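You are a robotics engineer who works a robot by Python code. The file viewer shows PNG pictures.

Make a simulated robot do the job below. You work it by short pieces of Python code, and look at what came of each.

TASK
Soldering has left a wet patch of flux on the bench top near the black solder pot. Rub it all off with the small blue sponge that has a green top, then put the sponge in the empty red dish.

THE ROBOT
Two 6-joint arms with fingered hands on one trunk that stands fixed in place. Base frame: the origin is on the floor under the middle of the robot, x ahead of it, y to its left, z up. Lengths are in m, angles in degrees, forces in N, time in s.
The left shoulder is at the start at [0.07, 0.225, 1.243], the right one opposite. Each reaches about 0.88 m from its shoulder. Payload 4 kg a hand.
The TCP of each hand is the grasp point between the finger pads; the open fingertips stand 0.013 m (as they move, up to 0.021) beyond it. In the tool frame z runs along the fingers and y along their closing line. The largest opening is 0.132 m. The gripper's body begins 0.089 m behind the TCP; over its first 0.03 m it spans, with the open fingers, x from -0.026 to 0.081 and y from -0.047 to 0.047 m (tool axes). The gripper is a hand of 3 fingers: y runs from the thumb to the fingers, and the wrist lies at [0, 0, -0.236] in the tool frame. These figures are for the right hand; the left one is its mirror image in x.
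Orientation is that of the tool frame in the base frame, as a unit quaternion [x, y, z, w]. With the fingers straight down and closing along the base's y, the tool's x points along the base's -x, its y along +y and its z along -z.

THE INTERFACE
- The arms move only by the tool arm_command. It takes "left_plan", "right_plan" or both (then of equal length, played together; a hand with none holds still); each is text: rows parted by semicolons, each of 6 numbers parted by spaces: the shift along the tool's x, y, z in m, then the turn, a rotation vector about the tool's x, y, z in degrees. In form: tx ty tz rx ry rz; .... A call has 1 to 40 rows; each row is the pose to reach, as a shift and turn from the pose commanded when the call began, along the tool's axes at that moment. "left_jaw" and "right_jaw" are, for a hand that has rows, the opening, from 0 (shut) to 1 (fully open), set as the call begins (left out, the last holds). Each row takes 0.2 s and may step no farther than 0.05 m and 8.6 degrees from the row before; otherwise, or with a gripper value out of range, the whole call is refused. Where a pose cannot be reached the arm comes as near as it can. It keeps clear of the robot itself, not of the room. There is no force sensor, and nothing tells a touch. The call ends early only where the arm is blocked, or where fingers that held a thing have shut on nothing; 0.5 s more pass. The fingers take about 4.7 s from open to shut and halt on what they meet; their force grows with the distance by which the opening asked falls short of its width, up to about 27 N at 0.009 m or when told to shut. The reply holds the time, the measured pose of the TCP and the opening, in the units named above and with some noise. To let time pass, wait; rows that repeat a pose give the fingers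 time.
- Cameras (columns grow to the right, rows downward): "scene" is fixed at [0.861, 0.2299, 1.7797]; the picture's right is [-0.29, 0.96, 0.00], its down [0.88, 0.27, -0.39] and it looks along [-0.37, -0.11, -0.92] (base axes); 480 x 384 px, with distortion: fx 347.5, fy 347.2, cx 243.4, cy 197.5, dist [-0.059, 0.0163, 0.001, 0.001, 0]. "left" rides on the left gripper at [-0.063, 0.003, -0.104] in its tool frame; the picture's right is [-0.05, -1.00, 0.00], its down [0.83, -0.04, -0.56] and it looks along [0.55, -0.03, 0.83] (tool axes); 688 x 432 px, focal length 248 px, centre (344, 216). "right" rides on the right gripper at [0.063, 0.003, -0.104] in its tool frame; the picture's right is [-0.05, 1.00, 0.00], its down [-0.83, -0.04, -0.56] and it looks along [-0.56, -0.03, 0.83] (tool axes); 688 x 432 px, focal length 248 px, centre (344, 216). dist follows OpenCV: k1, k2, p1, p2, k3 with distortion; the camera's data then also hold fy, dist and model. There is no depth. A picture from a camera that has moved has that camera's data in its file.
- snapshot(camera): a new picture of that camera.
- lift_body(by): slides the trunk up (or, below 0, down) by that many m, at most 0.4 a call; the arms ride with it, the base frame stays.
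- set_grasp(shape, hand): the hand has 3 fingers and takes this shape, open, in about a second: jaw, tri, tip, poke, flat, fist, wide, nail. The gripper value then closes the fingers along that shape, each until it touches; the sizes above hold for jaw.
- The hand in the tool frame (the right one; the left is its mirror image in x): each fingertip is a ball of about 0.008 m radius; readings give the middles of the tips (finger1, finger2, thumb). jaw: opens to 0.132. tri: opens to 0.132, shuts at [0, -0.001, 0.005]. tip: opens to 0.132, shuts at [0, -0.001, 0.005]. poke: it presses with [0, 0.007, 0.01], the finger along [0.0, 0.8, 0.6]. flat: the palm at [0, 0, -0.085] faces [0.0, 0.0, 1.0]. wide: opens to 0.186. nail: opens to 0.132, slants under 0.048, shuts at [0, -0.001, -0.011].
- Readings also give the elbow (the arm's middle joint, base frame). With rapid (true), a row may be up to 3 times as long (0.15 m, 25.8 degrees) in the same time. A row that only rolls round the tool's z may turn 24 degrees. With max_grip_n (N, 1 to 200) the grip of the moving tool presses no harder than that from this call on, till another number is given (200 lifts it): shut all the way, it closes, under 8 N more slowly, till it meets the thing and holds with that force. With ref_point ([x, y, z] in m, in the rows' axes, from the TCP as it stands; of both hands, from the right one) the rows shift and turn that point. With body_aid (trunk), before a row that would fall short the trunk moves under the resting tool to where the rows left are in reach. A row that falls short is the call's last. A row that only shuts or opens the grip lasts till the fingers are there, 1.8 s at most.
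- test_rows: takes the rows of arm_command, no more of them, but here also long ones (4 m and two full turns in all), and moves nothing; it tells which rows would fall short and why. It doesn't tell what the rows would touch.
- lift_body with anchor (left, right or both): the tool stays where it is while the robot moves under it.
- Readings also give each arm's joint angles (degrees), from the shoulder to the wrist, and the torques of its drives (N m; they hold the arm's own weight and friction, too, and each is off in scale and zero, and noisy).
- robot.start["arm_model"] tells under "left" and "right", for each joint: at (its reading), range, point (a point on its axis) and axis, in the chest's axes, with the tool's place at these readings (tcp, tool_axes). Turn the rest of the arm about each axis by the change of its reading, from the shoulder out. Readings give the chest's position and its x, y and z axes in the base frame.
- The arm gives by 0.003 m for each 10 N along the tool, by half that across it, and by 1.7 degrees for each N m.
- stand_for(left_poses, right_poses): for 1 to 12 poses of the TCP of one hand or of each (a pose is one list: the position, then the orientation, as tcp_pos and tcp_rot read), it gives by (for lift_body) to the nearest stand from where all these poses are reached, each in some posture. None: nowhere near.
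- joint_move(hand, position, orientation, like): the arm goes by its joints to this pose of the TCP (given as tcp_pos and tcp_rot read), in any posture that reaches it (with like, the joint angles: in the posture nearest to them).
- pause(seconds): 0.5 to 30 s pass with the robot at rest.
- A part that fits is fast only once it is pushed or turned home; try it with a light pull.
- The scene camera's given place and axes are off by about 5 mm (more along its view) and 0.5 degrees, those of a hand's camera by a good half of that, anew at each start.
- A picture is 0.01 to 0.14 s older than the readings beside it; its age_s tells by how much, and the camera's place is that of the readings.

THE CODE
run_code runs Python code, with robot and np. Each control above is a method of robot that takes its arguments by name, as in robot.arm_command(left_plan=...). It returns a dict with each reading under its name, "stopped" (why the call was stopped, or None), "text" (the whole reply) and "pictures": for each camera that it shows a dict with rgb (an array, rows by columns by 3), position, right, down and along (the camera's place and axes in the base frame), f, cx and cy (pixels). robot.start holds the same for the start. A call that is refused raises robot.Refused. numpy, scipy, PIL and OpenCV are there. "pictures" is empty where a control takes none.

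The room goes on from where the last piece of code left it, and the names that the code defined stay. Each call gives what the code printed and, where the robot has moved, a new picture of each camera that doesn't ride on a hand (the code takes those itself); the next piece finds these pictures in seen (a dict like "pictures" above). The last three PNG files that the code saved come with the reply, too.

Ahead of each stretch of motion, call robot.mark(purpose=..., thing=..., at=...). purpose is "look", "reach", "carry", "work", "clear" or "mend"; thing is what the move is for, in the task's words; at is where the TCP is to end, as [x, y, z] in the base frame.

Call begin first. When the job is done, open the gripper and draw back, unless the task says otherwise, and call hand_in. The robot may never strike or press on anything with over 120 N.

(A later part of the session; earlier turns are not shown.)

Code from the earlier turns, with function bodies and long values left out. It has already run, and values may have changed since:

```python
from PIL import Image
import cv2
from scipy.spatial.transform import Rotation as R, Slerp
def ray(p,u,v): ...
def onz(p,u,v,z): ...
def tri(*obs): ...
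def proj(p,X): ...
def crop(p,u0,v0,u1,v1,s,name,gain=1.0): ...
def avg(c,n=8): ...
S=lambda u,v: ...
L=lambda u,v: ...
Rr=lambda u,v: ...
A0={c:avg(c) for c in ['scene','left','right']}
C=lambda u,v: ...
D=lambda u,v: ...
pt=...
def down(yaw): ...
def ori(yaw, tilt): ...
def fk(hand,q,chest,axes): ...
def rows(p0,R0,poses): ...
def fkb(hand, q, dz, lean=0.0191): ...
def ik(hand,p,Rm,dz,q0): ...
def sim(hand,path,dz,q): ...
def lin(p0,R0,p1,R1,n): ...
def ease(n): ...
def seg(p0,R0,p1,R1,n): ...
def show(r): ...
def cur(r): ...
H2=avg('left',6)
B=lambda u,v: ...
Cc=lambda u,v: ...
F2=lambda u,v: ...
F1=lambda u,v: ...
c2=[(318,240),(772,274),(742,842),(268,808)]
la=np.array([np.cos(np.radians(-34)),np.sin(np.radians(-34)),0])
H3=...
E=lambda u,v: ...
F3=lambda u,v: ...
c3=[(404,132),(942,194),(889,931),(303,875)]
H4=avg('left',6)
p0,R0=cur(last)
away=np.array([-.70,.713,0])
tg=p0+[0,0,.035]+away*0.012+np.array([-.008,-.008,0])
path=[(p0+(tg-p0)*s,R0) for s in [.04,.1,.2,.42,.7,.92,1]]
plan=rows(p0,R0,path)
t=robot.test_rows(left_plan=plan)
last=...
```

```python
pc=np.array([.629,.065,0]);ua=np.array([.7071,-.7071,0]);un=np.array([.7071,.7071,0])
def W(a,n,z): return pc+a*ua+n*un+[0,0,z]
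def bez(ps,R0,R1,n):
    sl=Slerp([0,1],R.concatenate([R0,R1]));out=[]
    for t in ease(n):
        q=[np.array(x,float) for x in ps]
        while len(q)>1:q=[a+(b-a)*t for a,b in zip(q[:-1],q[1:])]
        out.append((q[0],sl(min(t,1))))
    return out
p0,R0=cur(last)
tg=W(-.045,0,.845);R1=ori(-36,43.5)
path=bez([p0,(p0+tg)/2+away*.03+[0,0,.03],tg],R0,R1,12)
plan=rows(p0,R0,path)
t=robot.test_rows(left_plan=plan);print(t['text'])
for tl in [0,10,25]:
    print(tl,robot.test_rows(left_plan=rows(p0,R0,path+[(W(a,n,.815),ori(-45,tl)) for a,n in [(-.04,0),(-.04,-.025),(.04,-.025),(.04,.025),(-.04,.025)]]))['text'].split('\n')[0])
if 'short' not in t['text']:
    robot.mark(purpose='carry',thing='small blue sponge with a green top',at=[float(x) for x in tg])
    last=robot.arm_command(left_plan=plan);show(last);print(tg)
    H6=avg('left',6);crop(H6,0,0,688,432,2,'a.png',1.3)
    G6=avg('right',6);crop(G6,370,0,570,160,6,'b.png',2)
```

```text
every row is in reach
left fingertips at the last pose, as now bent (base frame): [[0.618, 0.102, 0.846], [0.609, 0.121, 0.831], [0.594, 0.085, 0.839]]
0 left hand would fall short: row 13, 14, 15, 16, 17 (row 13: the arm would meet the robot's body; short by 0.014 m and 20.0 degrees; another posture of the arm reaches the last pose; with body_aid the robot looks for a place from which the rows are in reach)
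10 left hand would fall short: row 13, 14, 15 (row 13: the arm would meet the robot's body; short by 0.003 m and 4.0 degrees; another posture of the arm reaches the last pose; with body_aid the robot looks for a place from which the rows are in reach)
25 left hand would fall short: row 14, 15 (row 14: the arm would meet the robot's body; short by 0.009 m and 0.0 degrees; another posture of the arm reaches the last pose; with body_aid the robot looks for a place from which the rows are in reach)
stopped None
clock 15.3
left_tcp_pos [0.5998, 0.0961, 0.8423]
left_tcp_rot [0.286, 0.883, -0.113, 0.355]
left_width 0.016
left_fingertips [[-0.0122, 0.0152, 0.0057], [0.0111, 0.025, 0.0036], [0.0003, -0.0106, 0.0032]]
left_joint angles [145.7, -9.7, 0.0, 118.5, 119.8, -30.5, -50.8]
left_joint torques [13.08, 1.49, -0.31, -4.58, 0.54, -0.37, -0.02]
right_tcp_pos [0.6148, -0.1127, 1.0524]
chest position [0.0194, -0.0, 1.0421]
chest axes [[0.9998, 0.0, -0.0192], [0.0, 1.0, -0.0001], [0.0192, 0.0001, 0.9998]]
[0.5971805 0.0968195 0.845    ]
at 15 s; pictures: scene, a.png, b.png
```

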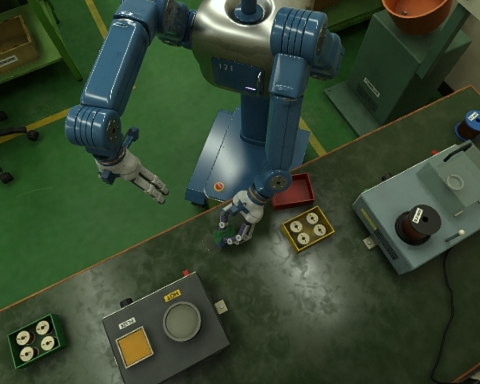

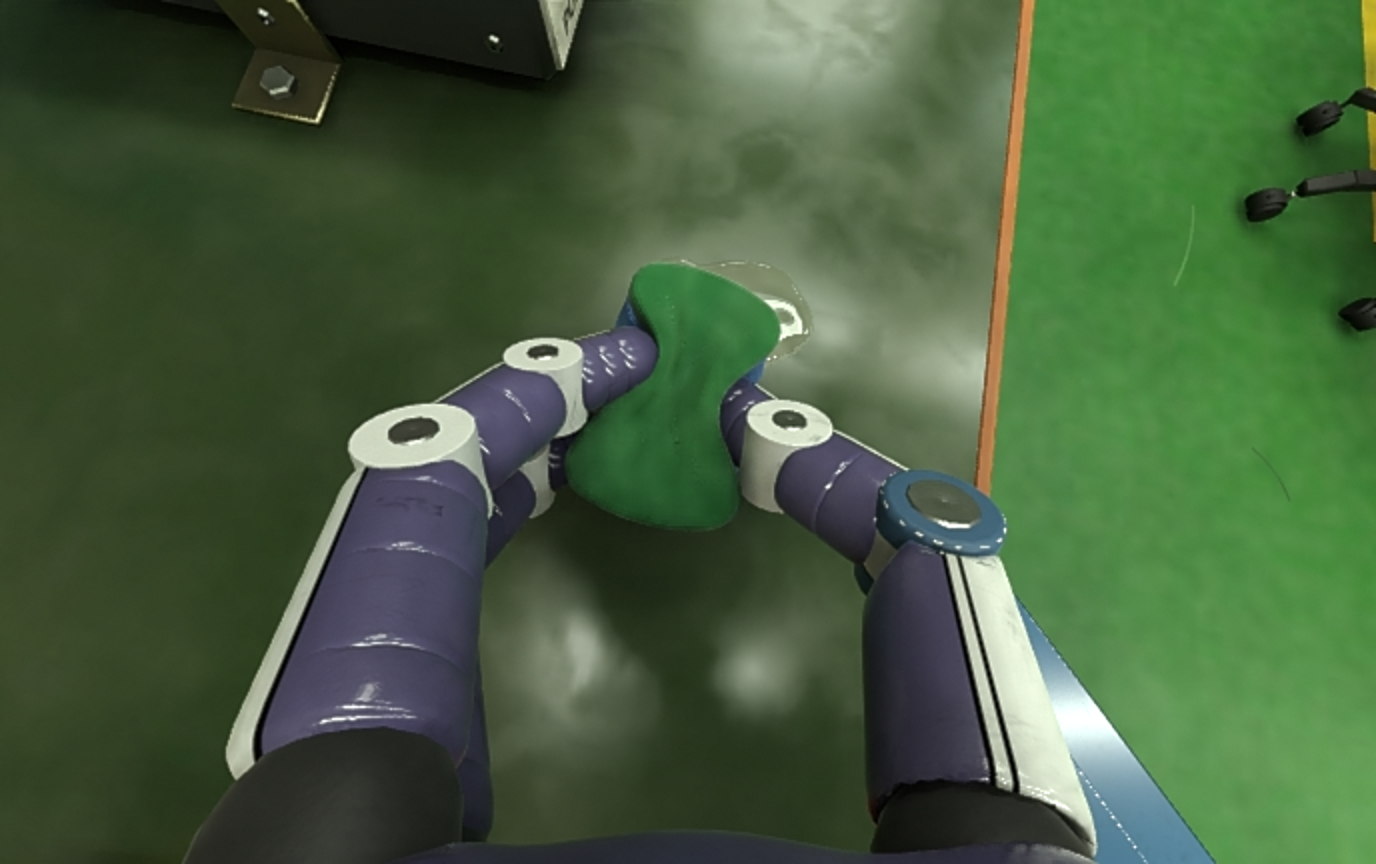

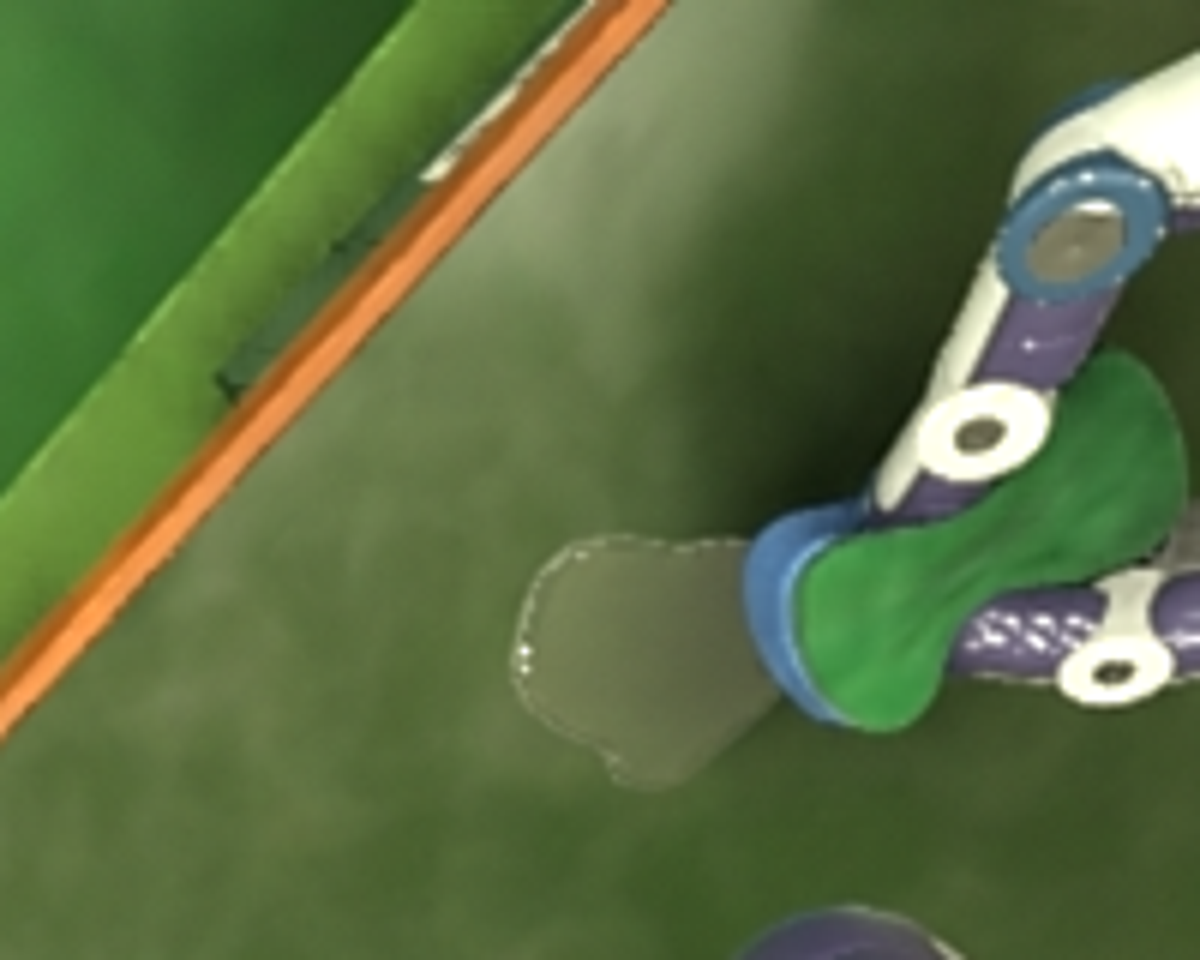

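```python
p0,R0=cur(last)
F6=lambda u,v:(H6,(u+.5)/2-.5,(v+.5)/2-.5)
print('bracket',tri(F6(232,106),F3(1036,459),F2(889,356)),tri(F6(321,125),F3(1142,490),F2(953,371)),'bolt',tri(F6(277,80),F3(1105,438)))
for yaw in [-45,-60]:
  for tl in [0,10,20,30,40]:
    for a,n in [(-.04,0),(-.035,-.02),(.035,-.02),(.035,.02)]:
        X=W(a,n,.82);Rm=ori(yaw,tl)
        t=robot.test_rows(left_plan=rows(p0,R0,[(X,Rm)]))['text'].split('\n')[0]
        print(yaw,tl,a,n,[ik('left',X,Rm,dz,last['left_joint angles'])[0][[0,1,3]].round(0).tolist() for dz in [-.2,-.1,-.03,0.03]],t[36:110])
```

```text
bracket (array([0.7898, 0.1666, 0.7999]), [0.0005, 0.0005, 0.0008]) (array([0.7674, 0.1434, 0.7994]), [0.0002, 0.0007, 0.0008]) bolt (array([0.786 , 0.1473, 0.804 ]), [0.0002, 0.0002])
-45 0 -0.04 0 [[134.0, -19.0, 80.0], [122.0, -19.0, 79.0], [112.0, -17.0, 74.0], [103.0, -16.0, 68.0]] ow 1: the arm would meet the robot's body; short by 0.01 m and 20.0 degree
-45 0 -0.035 -0.02 [[136.0, -22.0, 82.0], [123.0, -22.0, 81.0], [113.0, -20.0, 76.0], [104.0, -19.0, 69.0]] ow 1: the arm would meet the robot's body; short by 0.021 m and 28.0 degre
-45 0 0.035 -0.02 [[124.0, -23.0, 60.0], [113.0, -23.0, 58.0], [103.0, -22.0, 52.0], [92.0, -20.0, 42.0]] ow 1: the arm would meet the robot's body; short by 0.063 m and 34.0 degre
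-45 0 0.035 0.02 [[119.0, -18.0, 52.0], [108.0, -18.0, 49.0], [98.0, -17.0, 42.0], [85.0, -16.0, 28.0]] ow 1: the arm would meet the robot's body; short by 0.043 m and 23.0 degre
-45 10 -0.04 0 [[139.0, -17.0, 91.0], [126.0, -17.0, 89.0], [116.0, -16.0, 84.0], [106.0, -14.0, 78.0]] ow 1: the arm would meet the robot's body; short by 0.003 m and 4.0 degree
-45 10 -0.035 -0.02 [[140.0, -21.0, 92.0], [127.0, -20.0, 91.0], [117.0, -19.0, 86.0], [107.0, -17.0, 80.0]] ow 1: the arm would meet the robot's body; short by 0.017 m and 18.0 degre
-45 10 0.035 -0.02 [[131.0, -23.0, 74.0], [119.0, -22.0, 72.0], [109.0, -21.0, 67.0], [99.0, -19.0, 59.0]] ow 1: the arm would meet the robot's body; short by 0.059 m and 25.0 degre
-45 10 0.035 0.02 [[127.0, -17.0, 67.0], [115.0, -17.0, 65.0], [105.0, -16.0, 60.0], [95.0, -15.0, 51.0]] 
-45 20 -0.04 0 [[141.0, -14.0, 99.0], [128.0, -14.0, 97.0], [117.0, -13.0, 92.0], [107.0, -11.0, 86.0]] 
-45 20 -0.035 -0.02 [[143.0, -19.0, 101.0], [129.0, -18.0, 99.0], [118.0, -16.0, 94.0], [108.0, -15.0, 88.0]] ow 1: the arm would meet the robot's body; short by 0.011 m and 8.0 degree
-45 20 0.035 -0.02 [[135.0, -22.0, 85.0], [123.0, -21.0, 83.0], [112.0, -20.0, 78.0], [102.0, -18.0, 70.0]] ow 1: the arm would meet the robot's body; short by 0.054 m and 16.0 degre
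-45 20 0.035 0.02 [[131.0, -16.0, 79.0], [119.0, -15.0, 76.0], [109.0, -14.0, 71.0], [99.0, -13.0, 63.0]] 
-45 30 -0.04 0 [[142.0, -11.0, 107.0], [127.0, -10.0, 103.0], [116.0, -9.0, 98.0], [106.0, -8.0, 91.0]] 
-45 30 -0.035 -0.02 [[144.0, -15.0, 109.0], [128.0, -14.0, 105.0], [117.0, -13.0, 100.0], [107.0, -11.0, 93.0]] 
-45 30 0.035 -0.02 [[137.0, -20.0, 94.0], [124.0, -19.0, 91.0], [113.0, -18.0, 85.0], [103.0, -16.0, 78.0]] ow 1: the arm would meet the robot's body; short by 0.046 m and 9.0 degree
-45 30 0.035 0.02 [[134.0, -14.0, 88.0], [120.0, -13.0, 85.0], [110.0, -12.0, 79.0], [100.0, -11.0, 71.0]] 
-45 40 -0.04 0 [[141.0, -6.0, 112.0], [125.0, -5.0, 108.0], [114.0, -5.0, 101.0], [103.0, -4.0, 93.0]] 
-45 40 -0.035 -0.02 [[142.0, -11.0, 114.0], [126.0, -10.0, 110.0], [114.0, -9.0, 103.0], [104.0, -7.0, 95.0]] 
-45 40 0.035 -0.02 [[137.0, -18.0, 101.0], [122.0, -17.0, 97.0], [111.0, -15.0, 90.0], [101.0, -13.0, 82.0]] ow 1: the arm would meet the robot's body; short by 0.026 m and 3.0 degree
-45 40 0.035 0.02 [[134.0, -11.0, 95.0], [120.0, -10.0, 91.0], [109.0, -9.0, 84.0], [99.0, -8.0, 76.0]] 
-60 0 -0.04 0 [[134.0, -19.0, 80.0], [122.0, -19.0, 79.0], [112.0, -17.0, 74.0], [103.0, -16.0, 68.0]] ow 1: the arm would meet the robot's body; short by 0.007 m and 14.0 degre
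-60 0 -0.035 -0.02 [[136.0, -22.0, 82.0], [123.0, -22.0, 81.0], [113.0, -20.0, 76.0], [104.0, -19.0, 69.0]] ow 1: the arm would meet the robot's body; short by 0.017 m and 27.0 degre
-60 0 0.035 -0.02 [[124.0, -23.0, 60.0], [113.0, -23.0, 58.0], [103.0, -22.0, 52.0], [92.0, -20.0, 42.0]] ow 1: the arm would meet the robot's body; short by 0.059 m and 35.0 degre
-60 0 0.035 0.02 [[119.0, -18.0, 52.0], [108.0, -18.0, 49.0], [98.0, -17.0, 42.0], [85.0, -16.0, 28.0]] 
-60 10 -0.04 0 [[137.0, -15.0, 89.0], [125.0, -15.0, 87.0], [115.0, -14.0, 82.0], [105.0, -13.0, 76.0]] 
-60 10 -0.035 -0.02 [[139.0, -19.0, 91.0], [126.0, -18.0, 89.0], [116.0, -17.0, 84.0], [106.0, -16.0, 78.0]] ow 1: the arm would meet the robot's body; short by 0.01 m and 12.0 degree
-60 10 0.035 -0.02 [[130.0, -21.0, 72.0], [118.0, -21.0, 70.0], [108.0, -20.0, 65.0], [98.0, -18.0, 57.0]] ow 1: the arm would meet the robot's body; short by 0.05 m and 25.0 degree
-60 10 0.035 0.02 [[125.0, -16.0, 64.0], [114.0, -16.0, 63.0], [104.0, -15.0, 57.0], [94.0, -14.0, 48.0]] 
-60 20 -0.04 0 [[139.0, -11.0, 96.0], [126.0, -11.0, 93.0], [115.0, -10.0, 88.0], [106.0, -9.0, 82.0]] 
-60 20 -0.035 -0.02 [[141.0, -15.0, 98.0], [127.0, -14.0, 95.0], [116.0, -13.0, 91.0], [107.0, -12.0, 84.0]] 
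-60 20 0.035 -0.02 [[133.0, -19.0, 81.0], [121.0, -18.0, 79.0], [110.0, -17.0, 74.0], [100.0, -16.0, 66.0]] ow 1: the arm would meet the robot's body; short by 0.028 m and 11.0 degre
-60 20 0.035 0.02 [[129.0, -13.0, 74.0], [117.0, -13.0, 72.0], [107.0, -12.0, 66.0], [97.0, -11.0, 58.0]] 
-60 30 -0.04 0 [[139.0, -6.0, 101.0], [125.0, -5.0, 98.0], [114.0, -5.0, 92.0], [105.0, -4.0, 85.0]] 
-60 30 -0.035 -0.02 [[141.0, -10.0, 103.0], [126.0, -9.0, 100.0], [115.0, -8.0, 95.0], [105.0, -7.0, 88.0]] 
-60 30 0.035 -0.02 [[134.0, -16.0, 89.0], [121.0, -15.0, 85.0], [110.0, -14.0, 79.0], [100.0, -12.0, 72.0]] 
-60 30 0.035 0.02 [[130.0, -10.0, 82.0], [118.0, -9.0, 78.0], [107.0, -9.0, 72.0], [97.0, -8.0, 64.0]] 
-60 40 -0.04 0 [[138.0, 0.0, 105.0], [123.0, 0.0, 101.0], [112.0, 0.0, 94.0], [102.0, 0.0, 86.0]] 
-60 40 -0.035 -0.02 [[139.0, -4.0, 108.0], [124.0, -4.0, 103.0], [112.0, -3.0, 97.0], [102.0, -3.0, 89.0]] 
-60 40 0.035 -0.02 [[133.0, -12.0, 94.0], [119.0, -11.0, 90.0], [108.0, -10.0, 83.0], [98.0, -9.0, 75.0]] 
-60 40 0.035 0.02 [[130.0, -6.0, 87.0], [116.0, -6.0, 83.0], [106.0, -5.0, 76.0], [96.0, -5.0, 67.0]]
at 15 s; pictures: scene
```

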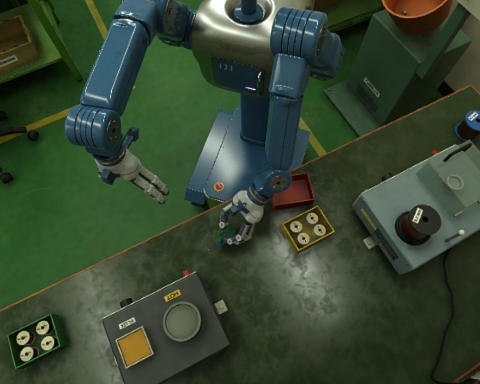

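```python
G=lambda u,v:(G6,370+(u+.5)/6-.5,(v+.5)/6-.5)
for a,b in [((638,272),(900,722)),((778,318),(812,570)),((730,520),(1115,355)),((570,478),(1183,510))]:
    X,e=tri(F6(*a),G(*b));d=X-p0
    print(X,e,R.from_euler('z',36,degrees=True).apply(d).round(4))
pan=np.array([[(x-pc)@ua,(x-pc)@un] for x in pt]);print(pan.round(3).tolist())
print([np.round([(x-pc)@ua,(x-pc)@un],3).tolist() for x in [onz(*F6(u,v),.797) for u,v in [(682,260),(760,262),(790,280),(812,325),(795,352)]]])
print([np.round([(x-pc)@ua,(x-pc)@un],3).tolist() for x in [onz(*F2(u,v),.797) for u,v in [(1212,491),(1280,497),(1330,548),(1290,590),(1255,600),(1200,560),(1196,520)]]])
for yaw,tl in [(-60,25),(-60,28),(-65,25),(-65,28),(-70,22),(-70,25)]:
    Rm=ori(yaw,tl)
    print(yaw,tl,[robot.test_rows(left_plan=rows(p0,R0,[(W(a,n,.82),Rm)]))['text'][:9] for a,n in [(-.035,-.025),(0,-.03),(.025,-.025),(.03,-.03),(.04,-.02),(.04,0)]])
```

```text
[0.6317 0.0904 0.8537] [0.0011, 0.0011] [0.0292 0.0141 0.0114]
[0.6046 0.0678 0.8502] [0.0003, 0.0003] [ 0.0205 -0.0201  0.0079]
[0.5726 0.1049 0.8579] [0.0005, 0.0005] [-0.0272 -0.0089  0.0156]
[0.598  0.1279 0.8559] [0.0001, 0.0001] [-0.0201  0.0247  0.0136]
[[-0.005, -0.032], [-0.019, -0.015], [-0.029, -0.005], [-0.03, 0.009], [-0.022, 0.023], [-0.015, 0.029], [0.008, 0.03], [0.017, 0.022], [0.017, 0.009], [0.023, -0.011], [0.02, -0.023], [0.007, -0.033]]
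[[0.02, 0.015], [0.025, -0.013], [0.02, -0.025], [0.005, -0.035], [-0.006, -0.031]]
[[0.018, 0.023], [0.024, -0.01], [0.006, -0.034], [-0.019, -0.015], [-0.028, 0.001], [-0.016, 0.027], [0.002, 0.03]]
-60 25 ['every row', 'every row', 'every row', 'left hand', 'every row', 'every row']
-60 28 ['every row', 'every row', 'every row', 'every row', 'every row', 'every row']
-65 25 ['every row', 'every row', 'every row', 'every row', 'every row', 'every row']
-65 28 ['every row', 'every row', 'every row', 'every row', 'every row', 'every row']
-70 22 ['every row', 'every row', 'every row', 'every row', 'every row', 'every row']
-70 25 ['every row', 'every row', 'every row', 'every row', 'every row', 'every row']
at 15 s; pictures: scene
```

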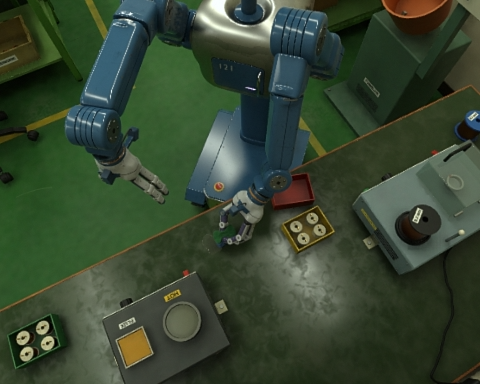

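```python
pc2=W(-.002,-.002,0)
uf=np.array([np.cos(np.radians(-65)),np.sin(np.radians(-65)),0]);ul=np.array([-uf[1],uf[0],0])
def V(f,l,z): return pc2+f*uf+l*ul+[0,0,z]
Rw=ori(-62,29)
tg=V(-.052,-.002,.8205)
sl=Slerp([0,1],R.concatenate([R0,Rw]))
ts=ease(9);zs=[0,.02,.08,.2,.38,.58,.78,.93,1]
path=[(np.r_[(p0+(tg-p0)*t)[:2],p0[2]+(tg[2]-p0[2])*s],sl(min(1,t))) for t,s in zip(ts,zs)]
plan=rows(p0,R0,path)
t=robot.test_rows(left_plan=plan);print(t['text'])
def wrist_force(r):
    # lever of a unit upward force at the TCP about each joint
    q=np.array(r['left_joint angles']);J=[]
    for i in range(7):
        dq=np.zeros(7);dq[i]=.1
        J.append((fkb('left',q+dq,0)[0]-fkb('left',q,0)[0])/np.radians(.1))
    return np.array(J)
if 'short' not in t['text']:
    print(wrist_force(last)[:,2].round(3),last['left_joint torques'])
    robot.mark(purpose='work',thing='wet patch of flux',at=[float(x) for x in tg])
    last=robot.arm_command(left_plan=plan);show(last);print(tg,Rw.as_quat())
    print(wrist_force(last)[:,2].round(3))
    H7=avg('left',6);crop(H7,0,0,688,432,2,'a.png',1.3)
    G7=avg('right',6);crop(G7,400,0,600,160,6,'b.png',2)
```

```text
every row is in reach
left fingertips at the last pose, as now bent (base frame): [[0.621, 0.107, 0.821], [0.62, 0.131, 0.811], [0.594, 0.105, 0.817]]
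[ 0.51   0.105  0.    -0.304  0.053 -0.126  0.   ] [13.08, 1.49, -0.31, -4.58, 0.54, -0.37, -0.02]
stopped None
clock 17.5
left_tcp_pos [0.6026, 0.1124, 0.8202]
left_tcp_rot [0.496, 0.83, -0.13, 0.217]
left_width 0.0154
left_fingertips [[-0.0122, 0.0152, 0.0057], [0.012, 0.0235, 0.0042], [0.0003, -0.0106, 0.0032]]
left_joint angles [138.6, -2.0, 0.0, 99.8, 53.1, -34.1, -14.4]
left_joint torques [14.09, 0.24, -0.49, -4.49, 0.11, -0.05, 0.03]
right_tcp_pos [0.6146, -0.1127, 1.0525]
chest position [0.0192, 0.0001, 1.0422]
chest axes [[0.9998, 0.0, -0.019], [0.0, 1.0, -0.0001], [0.019, 0.0001, 0.9998]]
[0.60238283 0.11128277 0.8205    ] [ 0.4986329   0.8298645  -0.12895524  0.21461755]
[ 0.512  0.083  0.    -0.274  0.063 -0.029  0.   ]
at 18 s; pictures: scene, a.png, b.png
```

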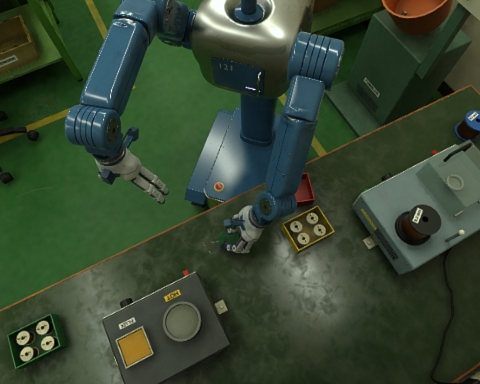

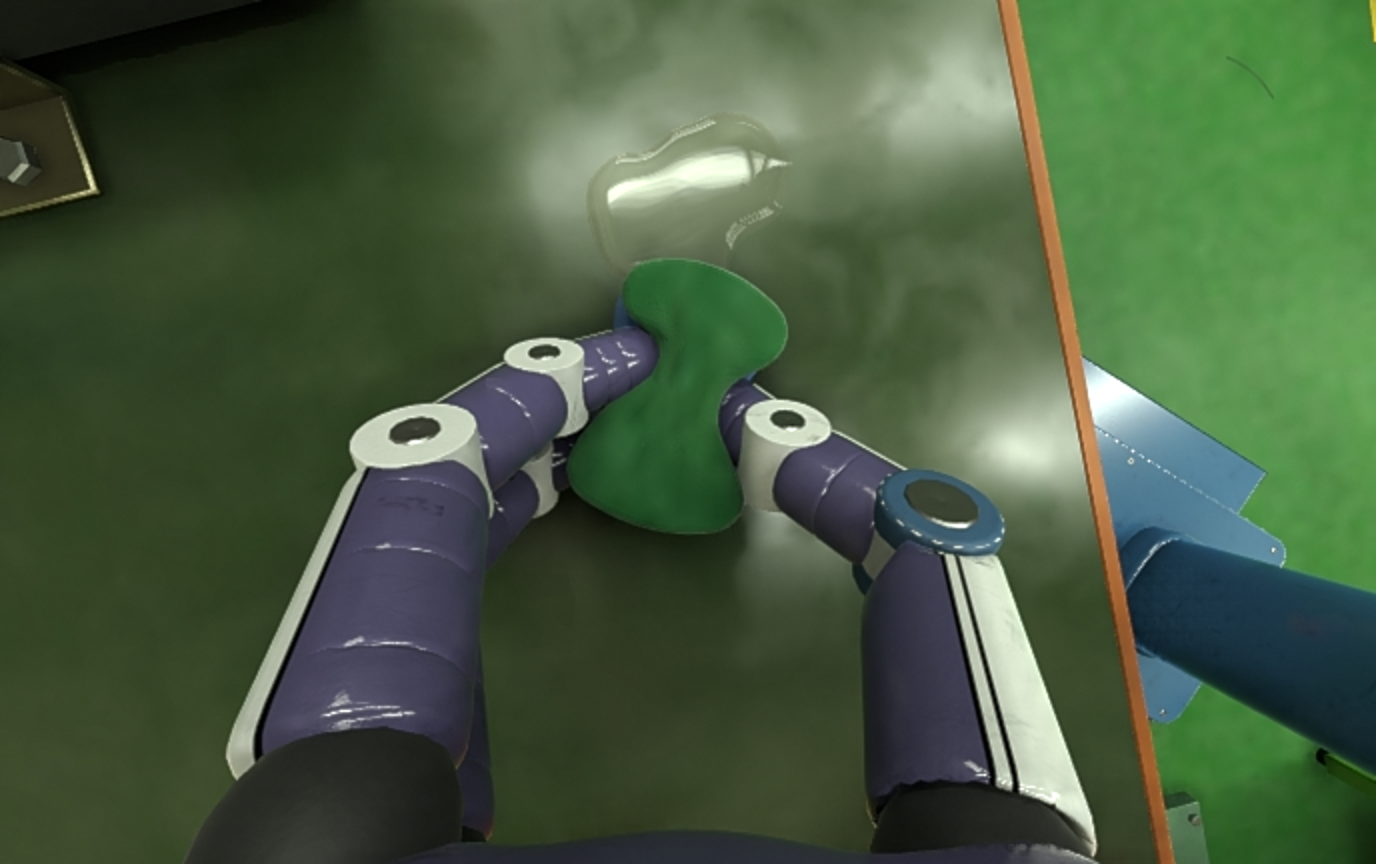

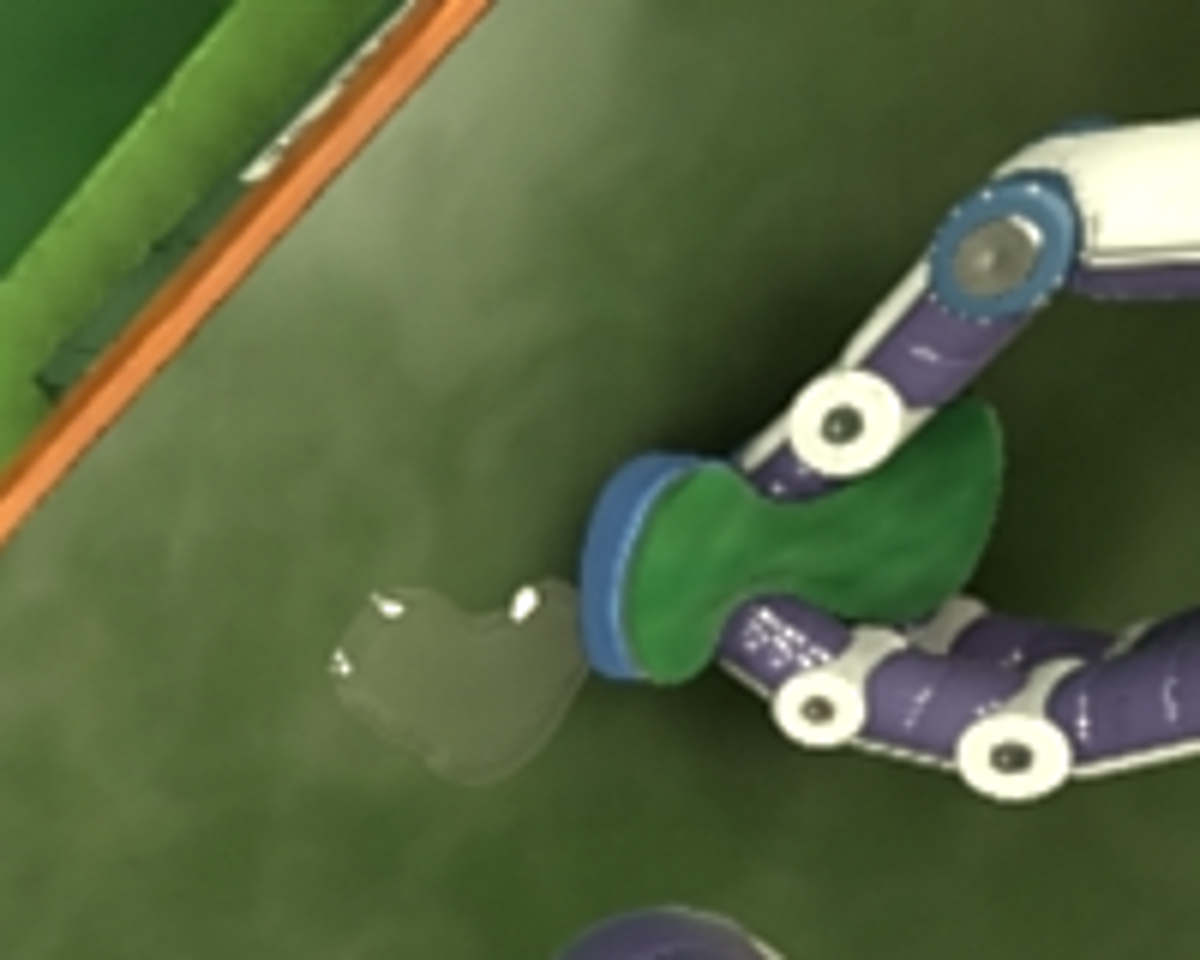

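```python
p0,R0=cur(last)
def strokes(lanes,l0,z,f0=-.052,f1=.028,k=6):
    out=[];n=len(lanes)
    kt=[0]+[i+s for i in range(n) for s in (.25,.75)]+[n];kl=[l0]+[l for l in lanes for _ in (0,1)]+[lanes[-1]]
    for i in range(1,n*k+1):
        t=i/k;out.append((V((f0+f1)/2-(f1-f0)/2*np.cos(np.pi*t),np.interp(t,kt,kl),z),R0))
    return out
path=strokes([0,.019,.006,-.019],-.002,.8192,k=9)
plan=rows(p0,R0,path)
t=robot.test_rows(left_plan=plan);print(t['text'])
if 'short' not in t['text']:
    robot.mark(purpose='work',thing='wet patch of flux',at=[float(x) for x in path[-1][0]])
    last=robot.arm_command(left_plan=plan);show(last);print(path[-1][0])
    H8=avg('left',6);crop(H8,0,0,688,432,2,'a.png',1.3)
    G8=avg('right',6);crop(G8,400,0,600,160,6,'b.png',2)
```

```text
every row is in reach
left fingertips at the last pose, as now bent (base frame): [[0.605, 0.098, 0.819], [0.602, 0.121, 0.809], [0.579, 0.098, 0.816]]
stopped None
clock 25.2
left_tcp_pos [0.586, 0.1049, 0.8209]
left_tcp_rot [0.5, 0.828, -0.13, 0.217]
left_width 0.0111
left_fingertips [[-0.0122, 0.0135, 0.005], [0.0121, 0.0187, 0.004], [0.0, -0.0054, 0.0019]]
left_joint angles [140.5, -4.0, 0.0, 103.8, 58.1, -33.2, -18.4]
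left_joint torques [13.95, 0.5, -0.22, -4.03, -0.2, -0.01, 0.07]
right_tcp_pos [0.6146, -0.113, 1.0525]
chest position [0.0192, -0.0002, 1.0421]
chest axes [[0.9998, 0.0, -0.019], [0.0, 1.0, 0.0001], [0.019, -0.0001, 0.9998]]
[0.5869756  0.10409826 0.8192    ]
at 25 s; pictures: scene, a.png, b.png
```

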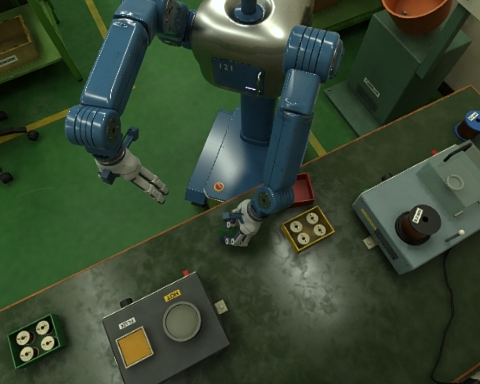

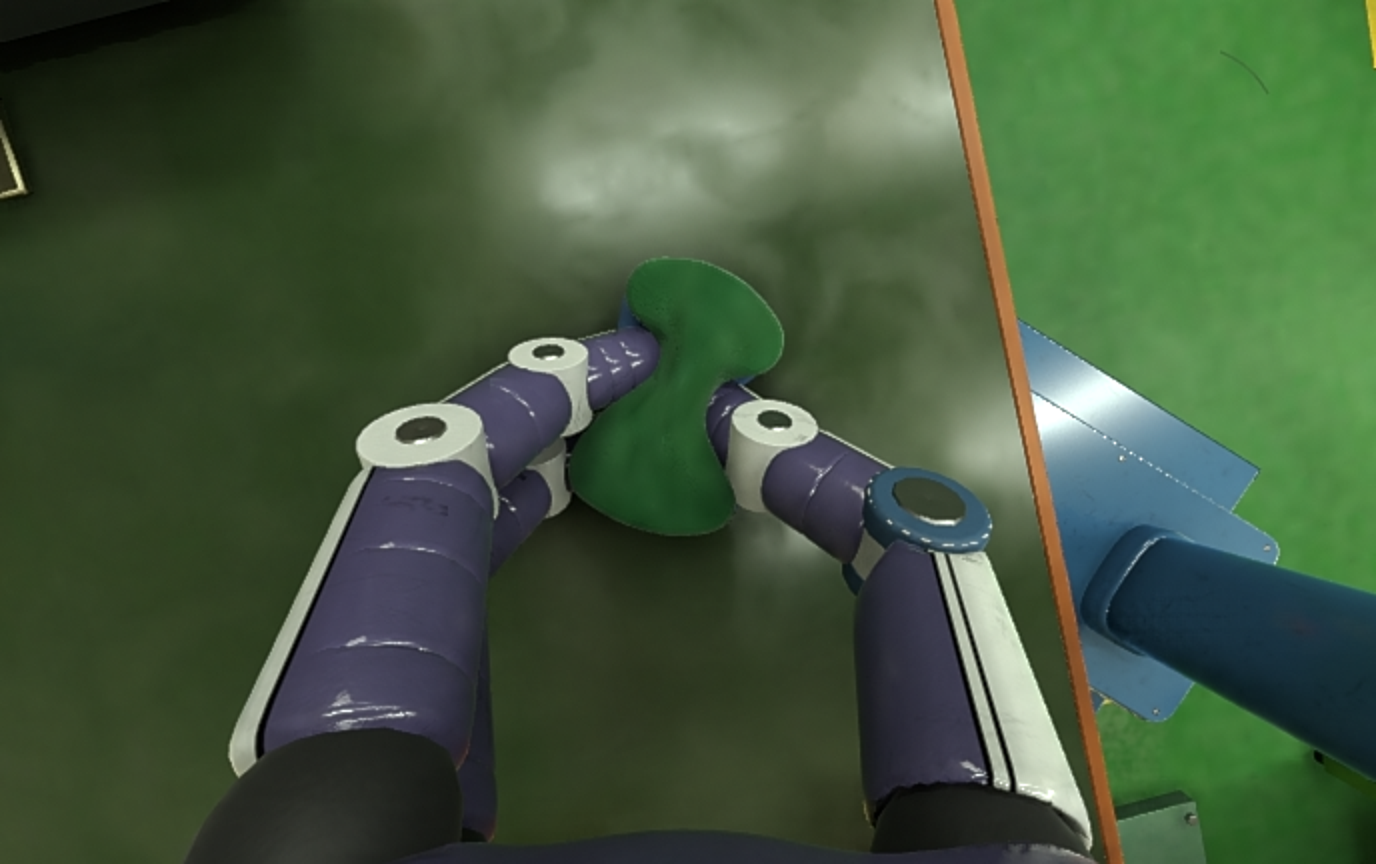

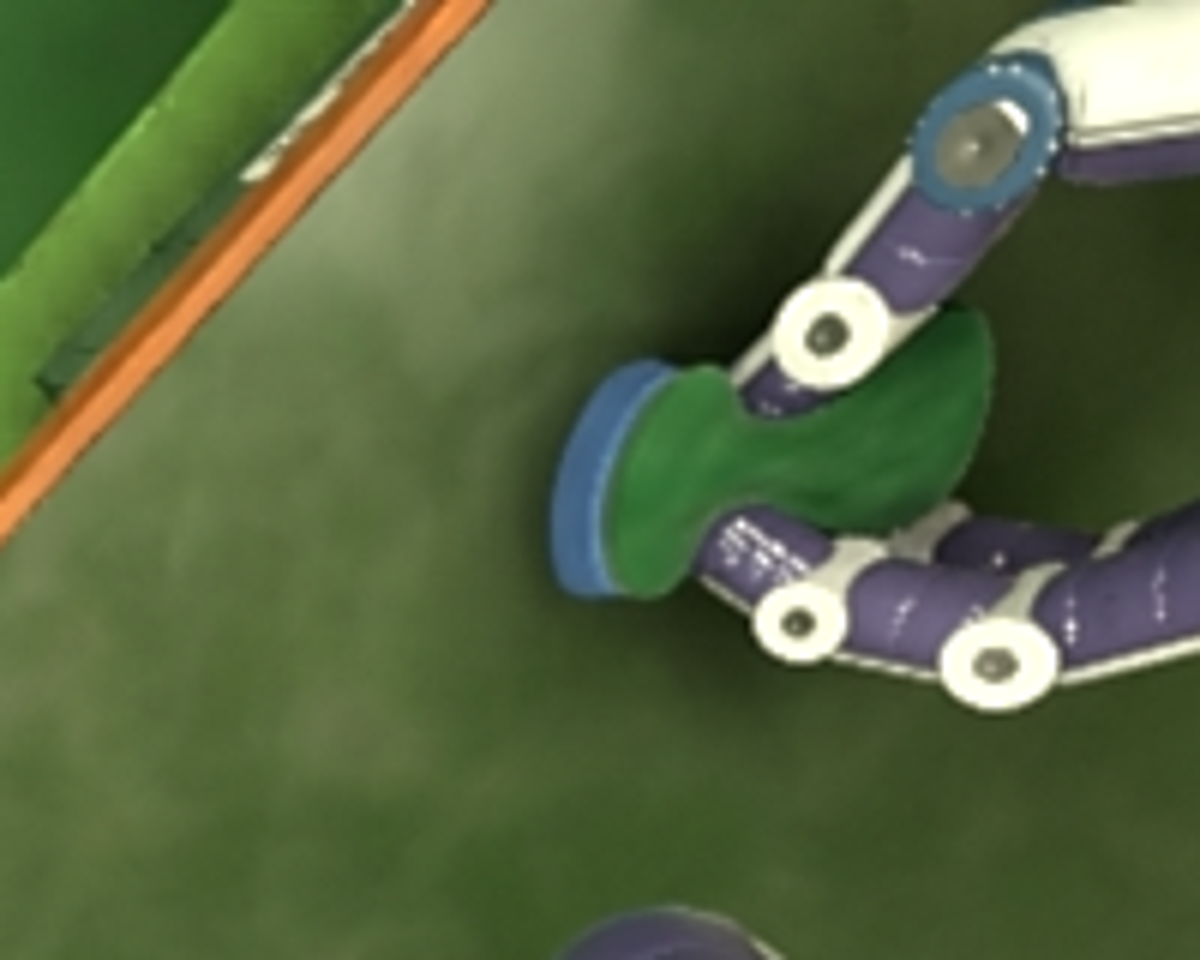

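```python
def rect(p,half=.075,n=600,z=.797):
    g=np.linspace(-half,half,n);Lg,Fg=np.meshgrid(-g,-g)
    X=pc2+Fg[...,None]*uf+Lg[...,None]*ul+[0,0,z];d=X-p['position']
    u=p['cx']+p['f']*(d@p['right'])/(d@p['along']);v=p['cy']+p['f']*(d@p['down'])/(d@p['along'])
    return cv2.remap(p['rgb'].astype(np.float32),u.astype(np.float32),v.astype(np.float32),cv2.INTER_CUBIC)
def hp(a,g=10): return np.clip(128+g*(a-cv2.GaussianBlur(a,(0,0),25)),0,255)
G8=avg('right',16);H8=avg('left',16)
top=np.hstack([np.clip(rect(p)*1.7,0,255) for p in [A0['right'],G8,H8]]);bot=np.hstack([hp(rect(p)) for p in [A0['right'],G8,H8]])
Image.fromarray(np.vstack([top,bot]).astype(np.uint8)).save('a.png')
```

```text
at 25 s; pictures: a.png
```

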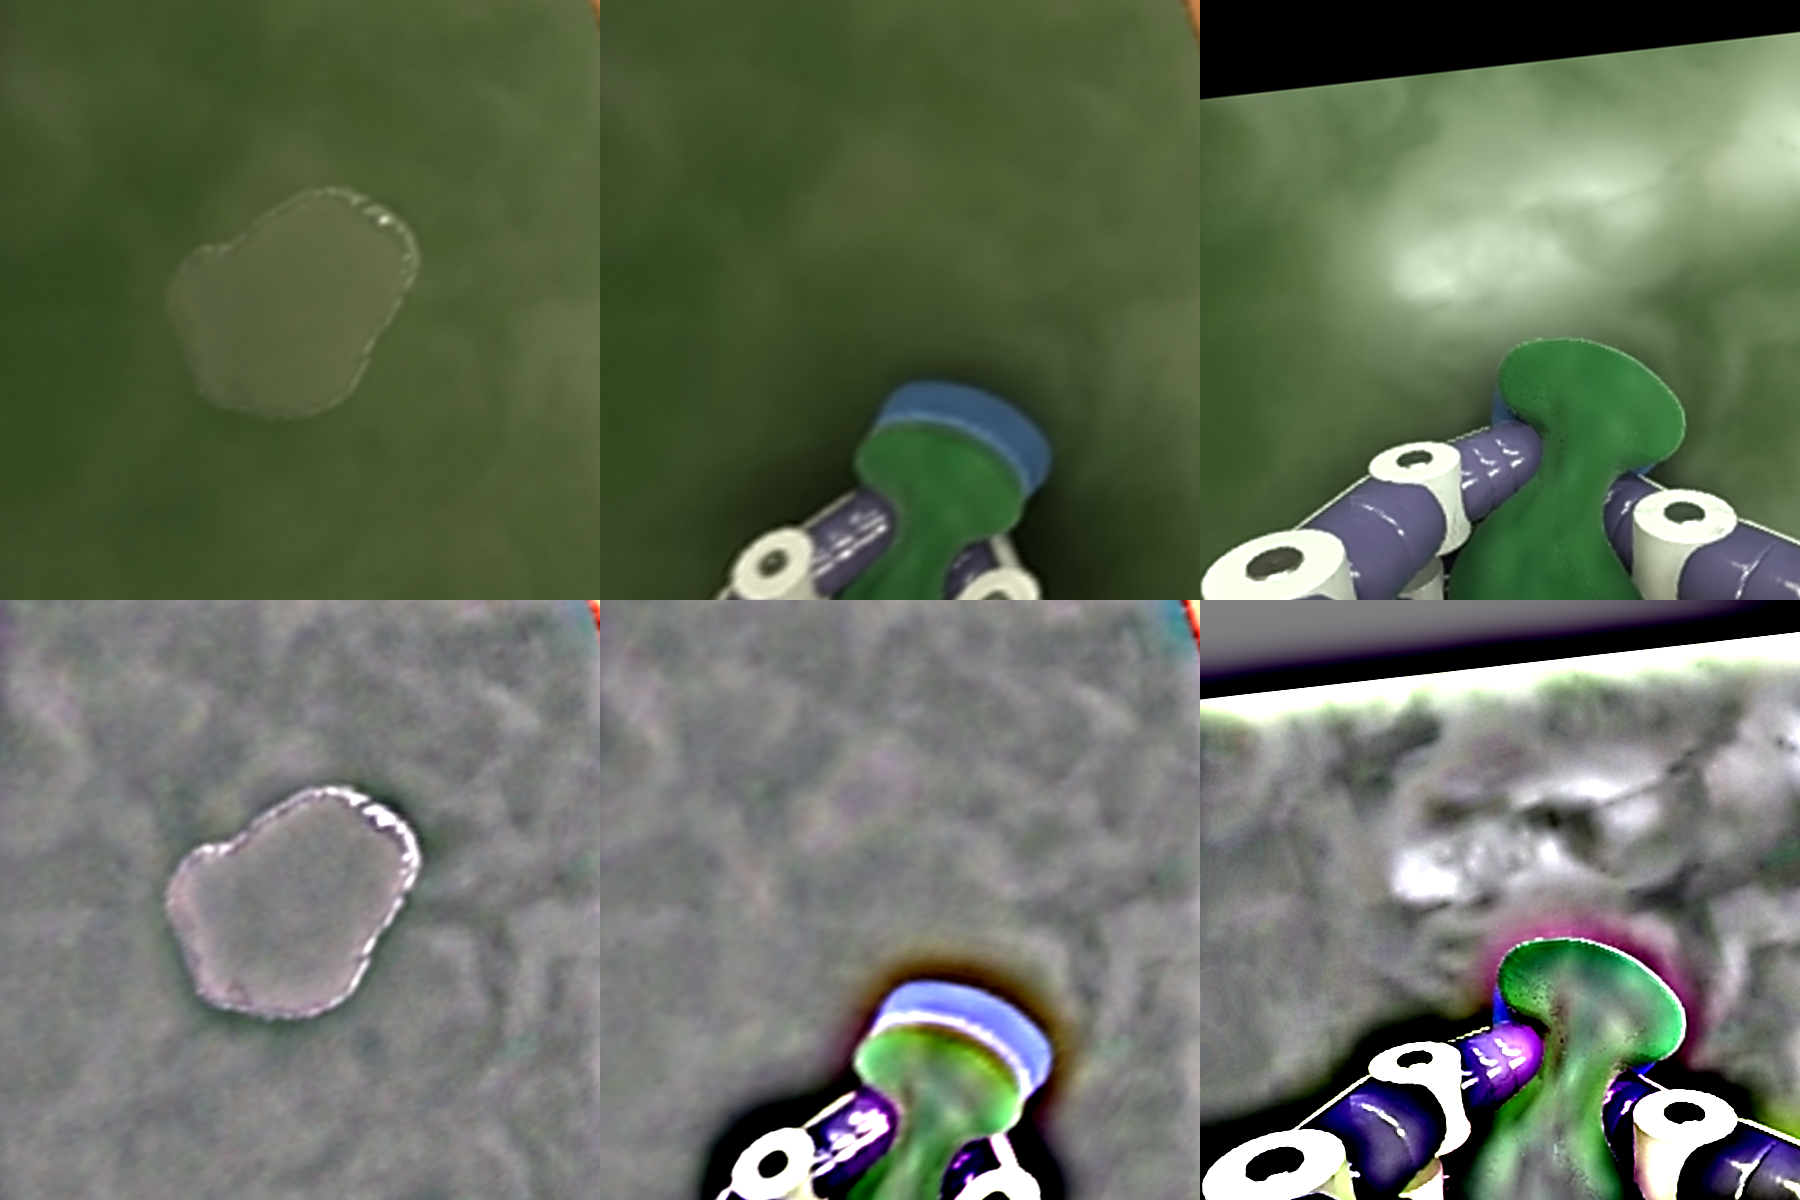

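```python
p0,R0=cur(last)
crop(A0['scene'],260,165,325,218,16,'a.png',1.8);crop(A0['left'],360,95,485,205,9,'b.png',1.8)
for z in [.83,.835,.84]:
    a=np.array([onz(*S(*c),z) for c in [(806,537),(924,519),(944,597),(822,620)]]);b=np.array([onz(*L(*c),z) for c in [(941,332),(791,388),(753,288),(922,216)]])
    for x in (a,b):
        e=x[0]-x[1]+x[3]-x[2];print(z,x.mean(0).round(4),np.linalg.norm(x-np.roll(x,1,0),axis=1).round(3),np.degrees(np.arctan2(e[1],e[0])).round(1))
for yaw,tl in [(-55,29),(-55,36),(-50,40)]:
    print(yaw,tl,robot.test_rows(left_plan=rows(p0,R0,[(p0+[0,0,.07],R0),([.408,.24,.89],ori(yaw,tl)),([.408,.24,.826],ori(yaw,tl))]))['text'].split('\n')[0])
    for dz in [-.2,-.12,-.08,-.04,0]:
        print(dz,[ (lambda s:(s[0].round(0).tolist(),round(s[1],3)))(ik('left',np.array([.408,.24,z]),ori(yaw,tl),dz,last['left_joint angles'])) for z in [.826,.89,.95]])
```

```text
0.83 [0.4067 0.2406 0.83  ] [0.091 0.123 0.088 0.124] -62.5
0.83 [0.405  0.2384 0.83  ] [0.091 0.121 0.091 0.122] -63.7
0.835 [0.4091 0.2405 0.835 ] [0.091 0.122 0.087 0.124] -62.5
0.835 [0.4066 0.2401 0.835 ] [0.09  0.119 0.09  0.12 ] -63.7
0.84 [0.4115 0.2405 0.84  ] [0.09  0.122 0.087 0.123] -62.5
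0.84 [0.4083 0.2418 0.84  ] [0.088 0.118 0.089 0.119] -63.7
-55 29 left hand would fall short: row 2, 3 (row 2: joint 1 at its end (1 is at the shoulder); short by 0.038 m and 1.0 degrees; another posture of the arm reaches the last pose; with body_aid the robot looks for a place from which the rows are in reach)
-0.2 [([170.0, 66.0, 0.0, 138.0, -77.0, -39.0, 80.0], np.float64(0.014)), ([170.0, 42.0, 0.0, 131.0, -33.0, -33.0, 49.0], np.float64(0.042)), ([170.0, 32.0, 0.0, 119.0, -9.0, -48.0, 31.0], np.float64(0.067))]
-0.12 [([162.0, 90.0, 0.0, 138.0, 79.0, 48.0, -98.0], np.float64(0.001)), ([170.0, 75.0, 0.0, 139.0, -85.0, -44.0, 83.0], np.float64(0.011)), ([170.0, 48.0, 0.0, 134.0, -47.0, -31.0, 61.0], np.float64(0.033))]
-0.08 [([144.0, 65.0, 0.0, 135.0, 69.0, 19.0, -81.0], np.float64(0.0)), ([167.0, 90.0, 0.0, 139.0, -97.0, -53.0, 83.0], np.float64(0.005)), ([170.0, 64.0, 0.0, 138.0, -75.0, -37.0, 79.0], np.float64(0.017))]
-0.04 [([131.0, 53.0, 0.0, 131.0, 13.0, 9.0, -22.0], np.float64(0.0)), ([153.0, 78.0, 0.0, 137.0, 78.0, 34.0, -93.0], np.float64(0.0)), ([170.0, 86.0, 0.0, 139.0, -92.0, -52.0, 84.0], np.float64(0.008))]
0 [([120.0, 44.0, 0.0, 126.0, 142.0, -15.0, -147.0], np.float64(0.0)), ([138.0, 60.0, 0.0, 134.0, 56.0, 14.0, -67.0], np.float64(0.0)), ([163.0, 90.0, 0.0, 138.0, -100.0, -49.0, 83.0], np.float64(0.003))]
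-55 36 left hand would fall short: row 2, 3 (row 2: joint 1 at its end (1 is at the shoulder); short by 0.046 m and 2.0 degrees; the last pose is in reach with the trunk moved by 0.1 m; with body_aid the robot looks for a place from which the rows are in reach)
-0.2 [([170.0, 74.0, 0.0, 137.0, -79.0, -40.0, 78.0], np.float64(0.028)), ([170.0, 51.0, 0.0, 131.0, -37.0, -33.0, 49.0], np.float64(0.052)), ([170.0, 40.0, 0.0, 120.0, -10.0, -46.0, 29.0], np.float64(0.075))]
-0.12 [([159.0, 90.0, 0.0, 136.0, -99.0, -42.0, 79.0], np.float64(0.016)), ([170.0, 81.0, 0.0, 138.0, -86.0, -45.0, 80.0], np.float64(0.026)), ([170.0, 56.0, 0.0, 134.0, -52.0, -32.0, 61.0], np.float64(0.044))]
-0.08 [([150.0, 90.0, 0.0, 134.0, 75.0, 33.0, -102.0], np.float64(0.005)), ([165.0, 90.0, 0.0, 137.0, -95.0, -47.0, 80.0], np.float64(0.021)), ([170.0, 72.0, 0.0, 137.0, -77.0, -39.0, 78.0], np.float64(0.031))]
-0.04 [([132.0, 65.0, 0.0, 130.0, 22.0, 7.0, -41.0], np.float64(0.0)), ([156.0, 90.0, 0.0, 135.0, 79.0, 39.0, -102.0], np.float64(0.012)), ([170.0, 90.0, 0.0, 138.0, -92.0, -51.0, 80.0], np.float64(0.024))]
0 [([119.0, 51.0, 0.0, 125.0, 122.0, -17.0, -136.0], np.float64(0.0)), ([145.0, 86.0, 0.0, 133.0, 73.0, 26.0, -100.0], np.float64(0.0)), ([160.0, 90.0, 0.0, 136.0, -99.0, -43.0, 79.0], np.float64(0.018))]
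-50 40 left hand would fall short: row 2, 3 (row 2: joint 1 at its end (1 is at the shoulder); short by 0.055 m and 4.0 degrees; the last pose is in reach with the trunk moved by 0.15 m; with body_aid the robot looks for a place from which the rows are in reach)
-0.2 [([170.0, 77.0, 0.0, 140.0, -90.0, -39.0, 91.0], np.float64(0.038)), ([170.0, 53.0, 0.0, 134.0, -47.0, -27.0, 62.0], np.float64(0.061)), ([170.0, 42.0, 0.0, 121.0, -11.0, -42.0, 32.0], np.float64(0.086))]
-0.12 [([157.0, 90.0, 0.0, 137.0, 73.0, 38.0, -91.0], np.float64(0.025)), ([170.0, 84.0, 0.0, 140.0, -95.0, -45.0, 91.0], np.float64(0.036)), ([170.0, 59.0, 0.0, 137.0, -65.0, -28.0, 77.0], np.float64(0.054))]
-0.08 [([147.0, 90.0, 0.0, 135.0, 66.0, 28.0, -91.0], np.float64(0.013)), ([163.0, 90.0, 0.0, 139.0, 77.0, 43.0, -91.0], np.float64(0.031)), ([170.0, 75.0, 0.0, 140.0, -89.0, -38.0, 91.0], np.float64(0.04))]
-0.04 [([132.0, 74.0, 0.0, 131.0, 17.0, 10.0, -40.0], np.float64(0.0)), ([153.0, 90.0, 0.0, 136.0, 70.0, 34.0, -91.0], np.float64(0.022)), ([168.0, 90.0, 0.0, 140.0, -99.0, -48.0, 90.0], np.float64(0.034))]
0 [([117.0, 55.0, 0.0, 126.0, 122.0, -22.0, -136.0], np.float64(0.0)), ([144.0, 90.0, 0.0, 133.0, 62.0, 25.0, -90.0], np.float64(0.007)), ([158.0, 90.0, 0.0, 138.0, 73.0, 39.0, -90.0], np.float64(0.027))]
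at 25 s; pictures: scene, a.png, b.png
```

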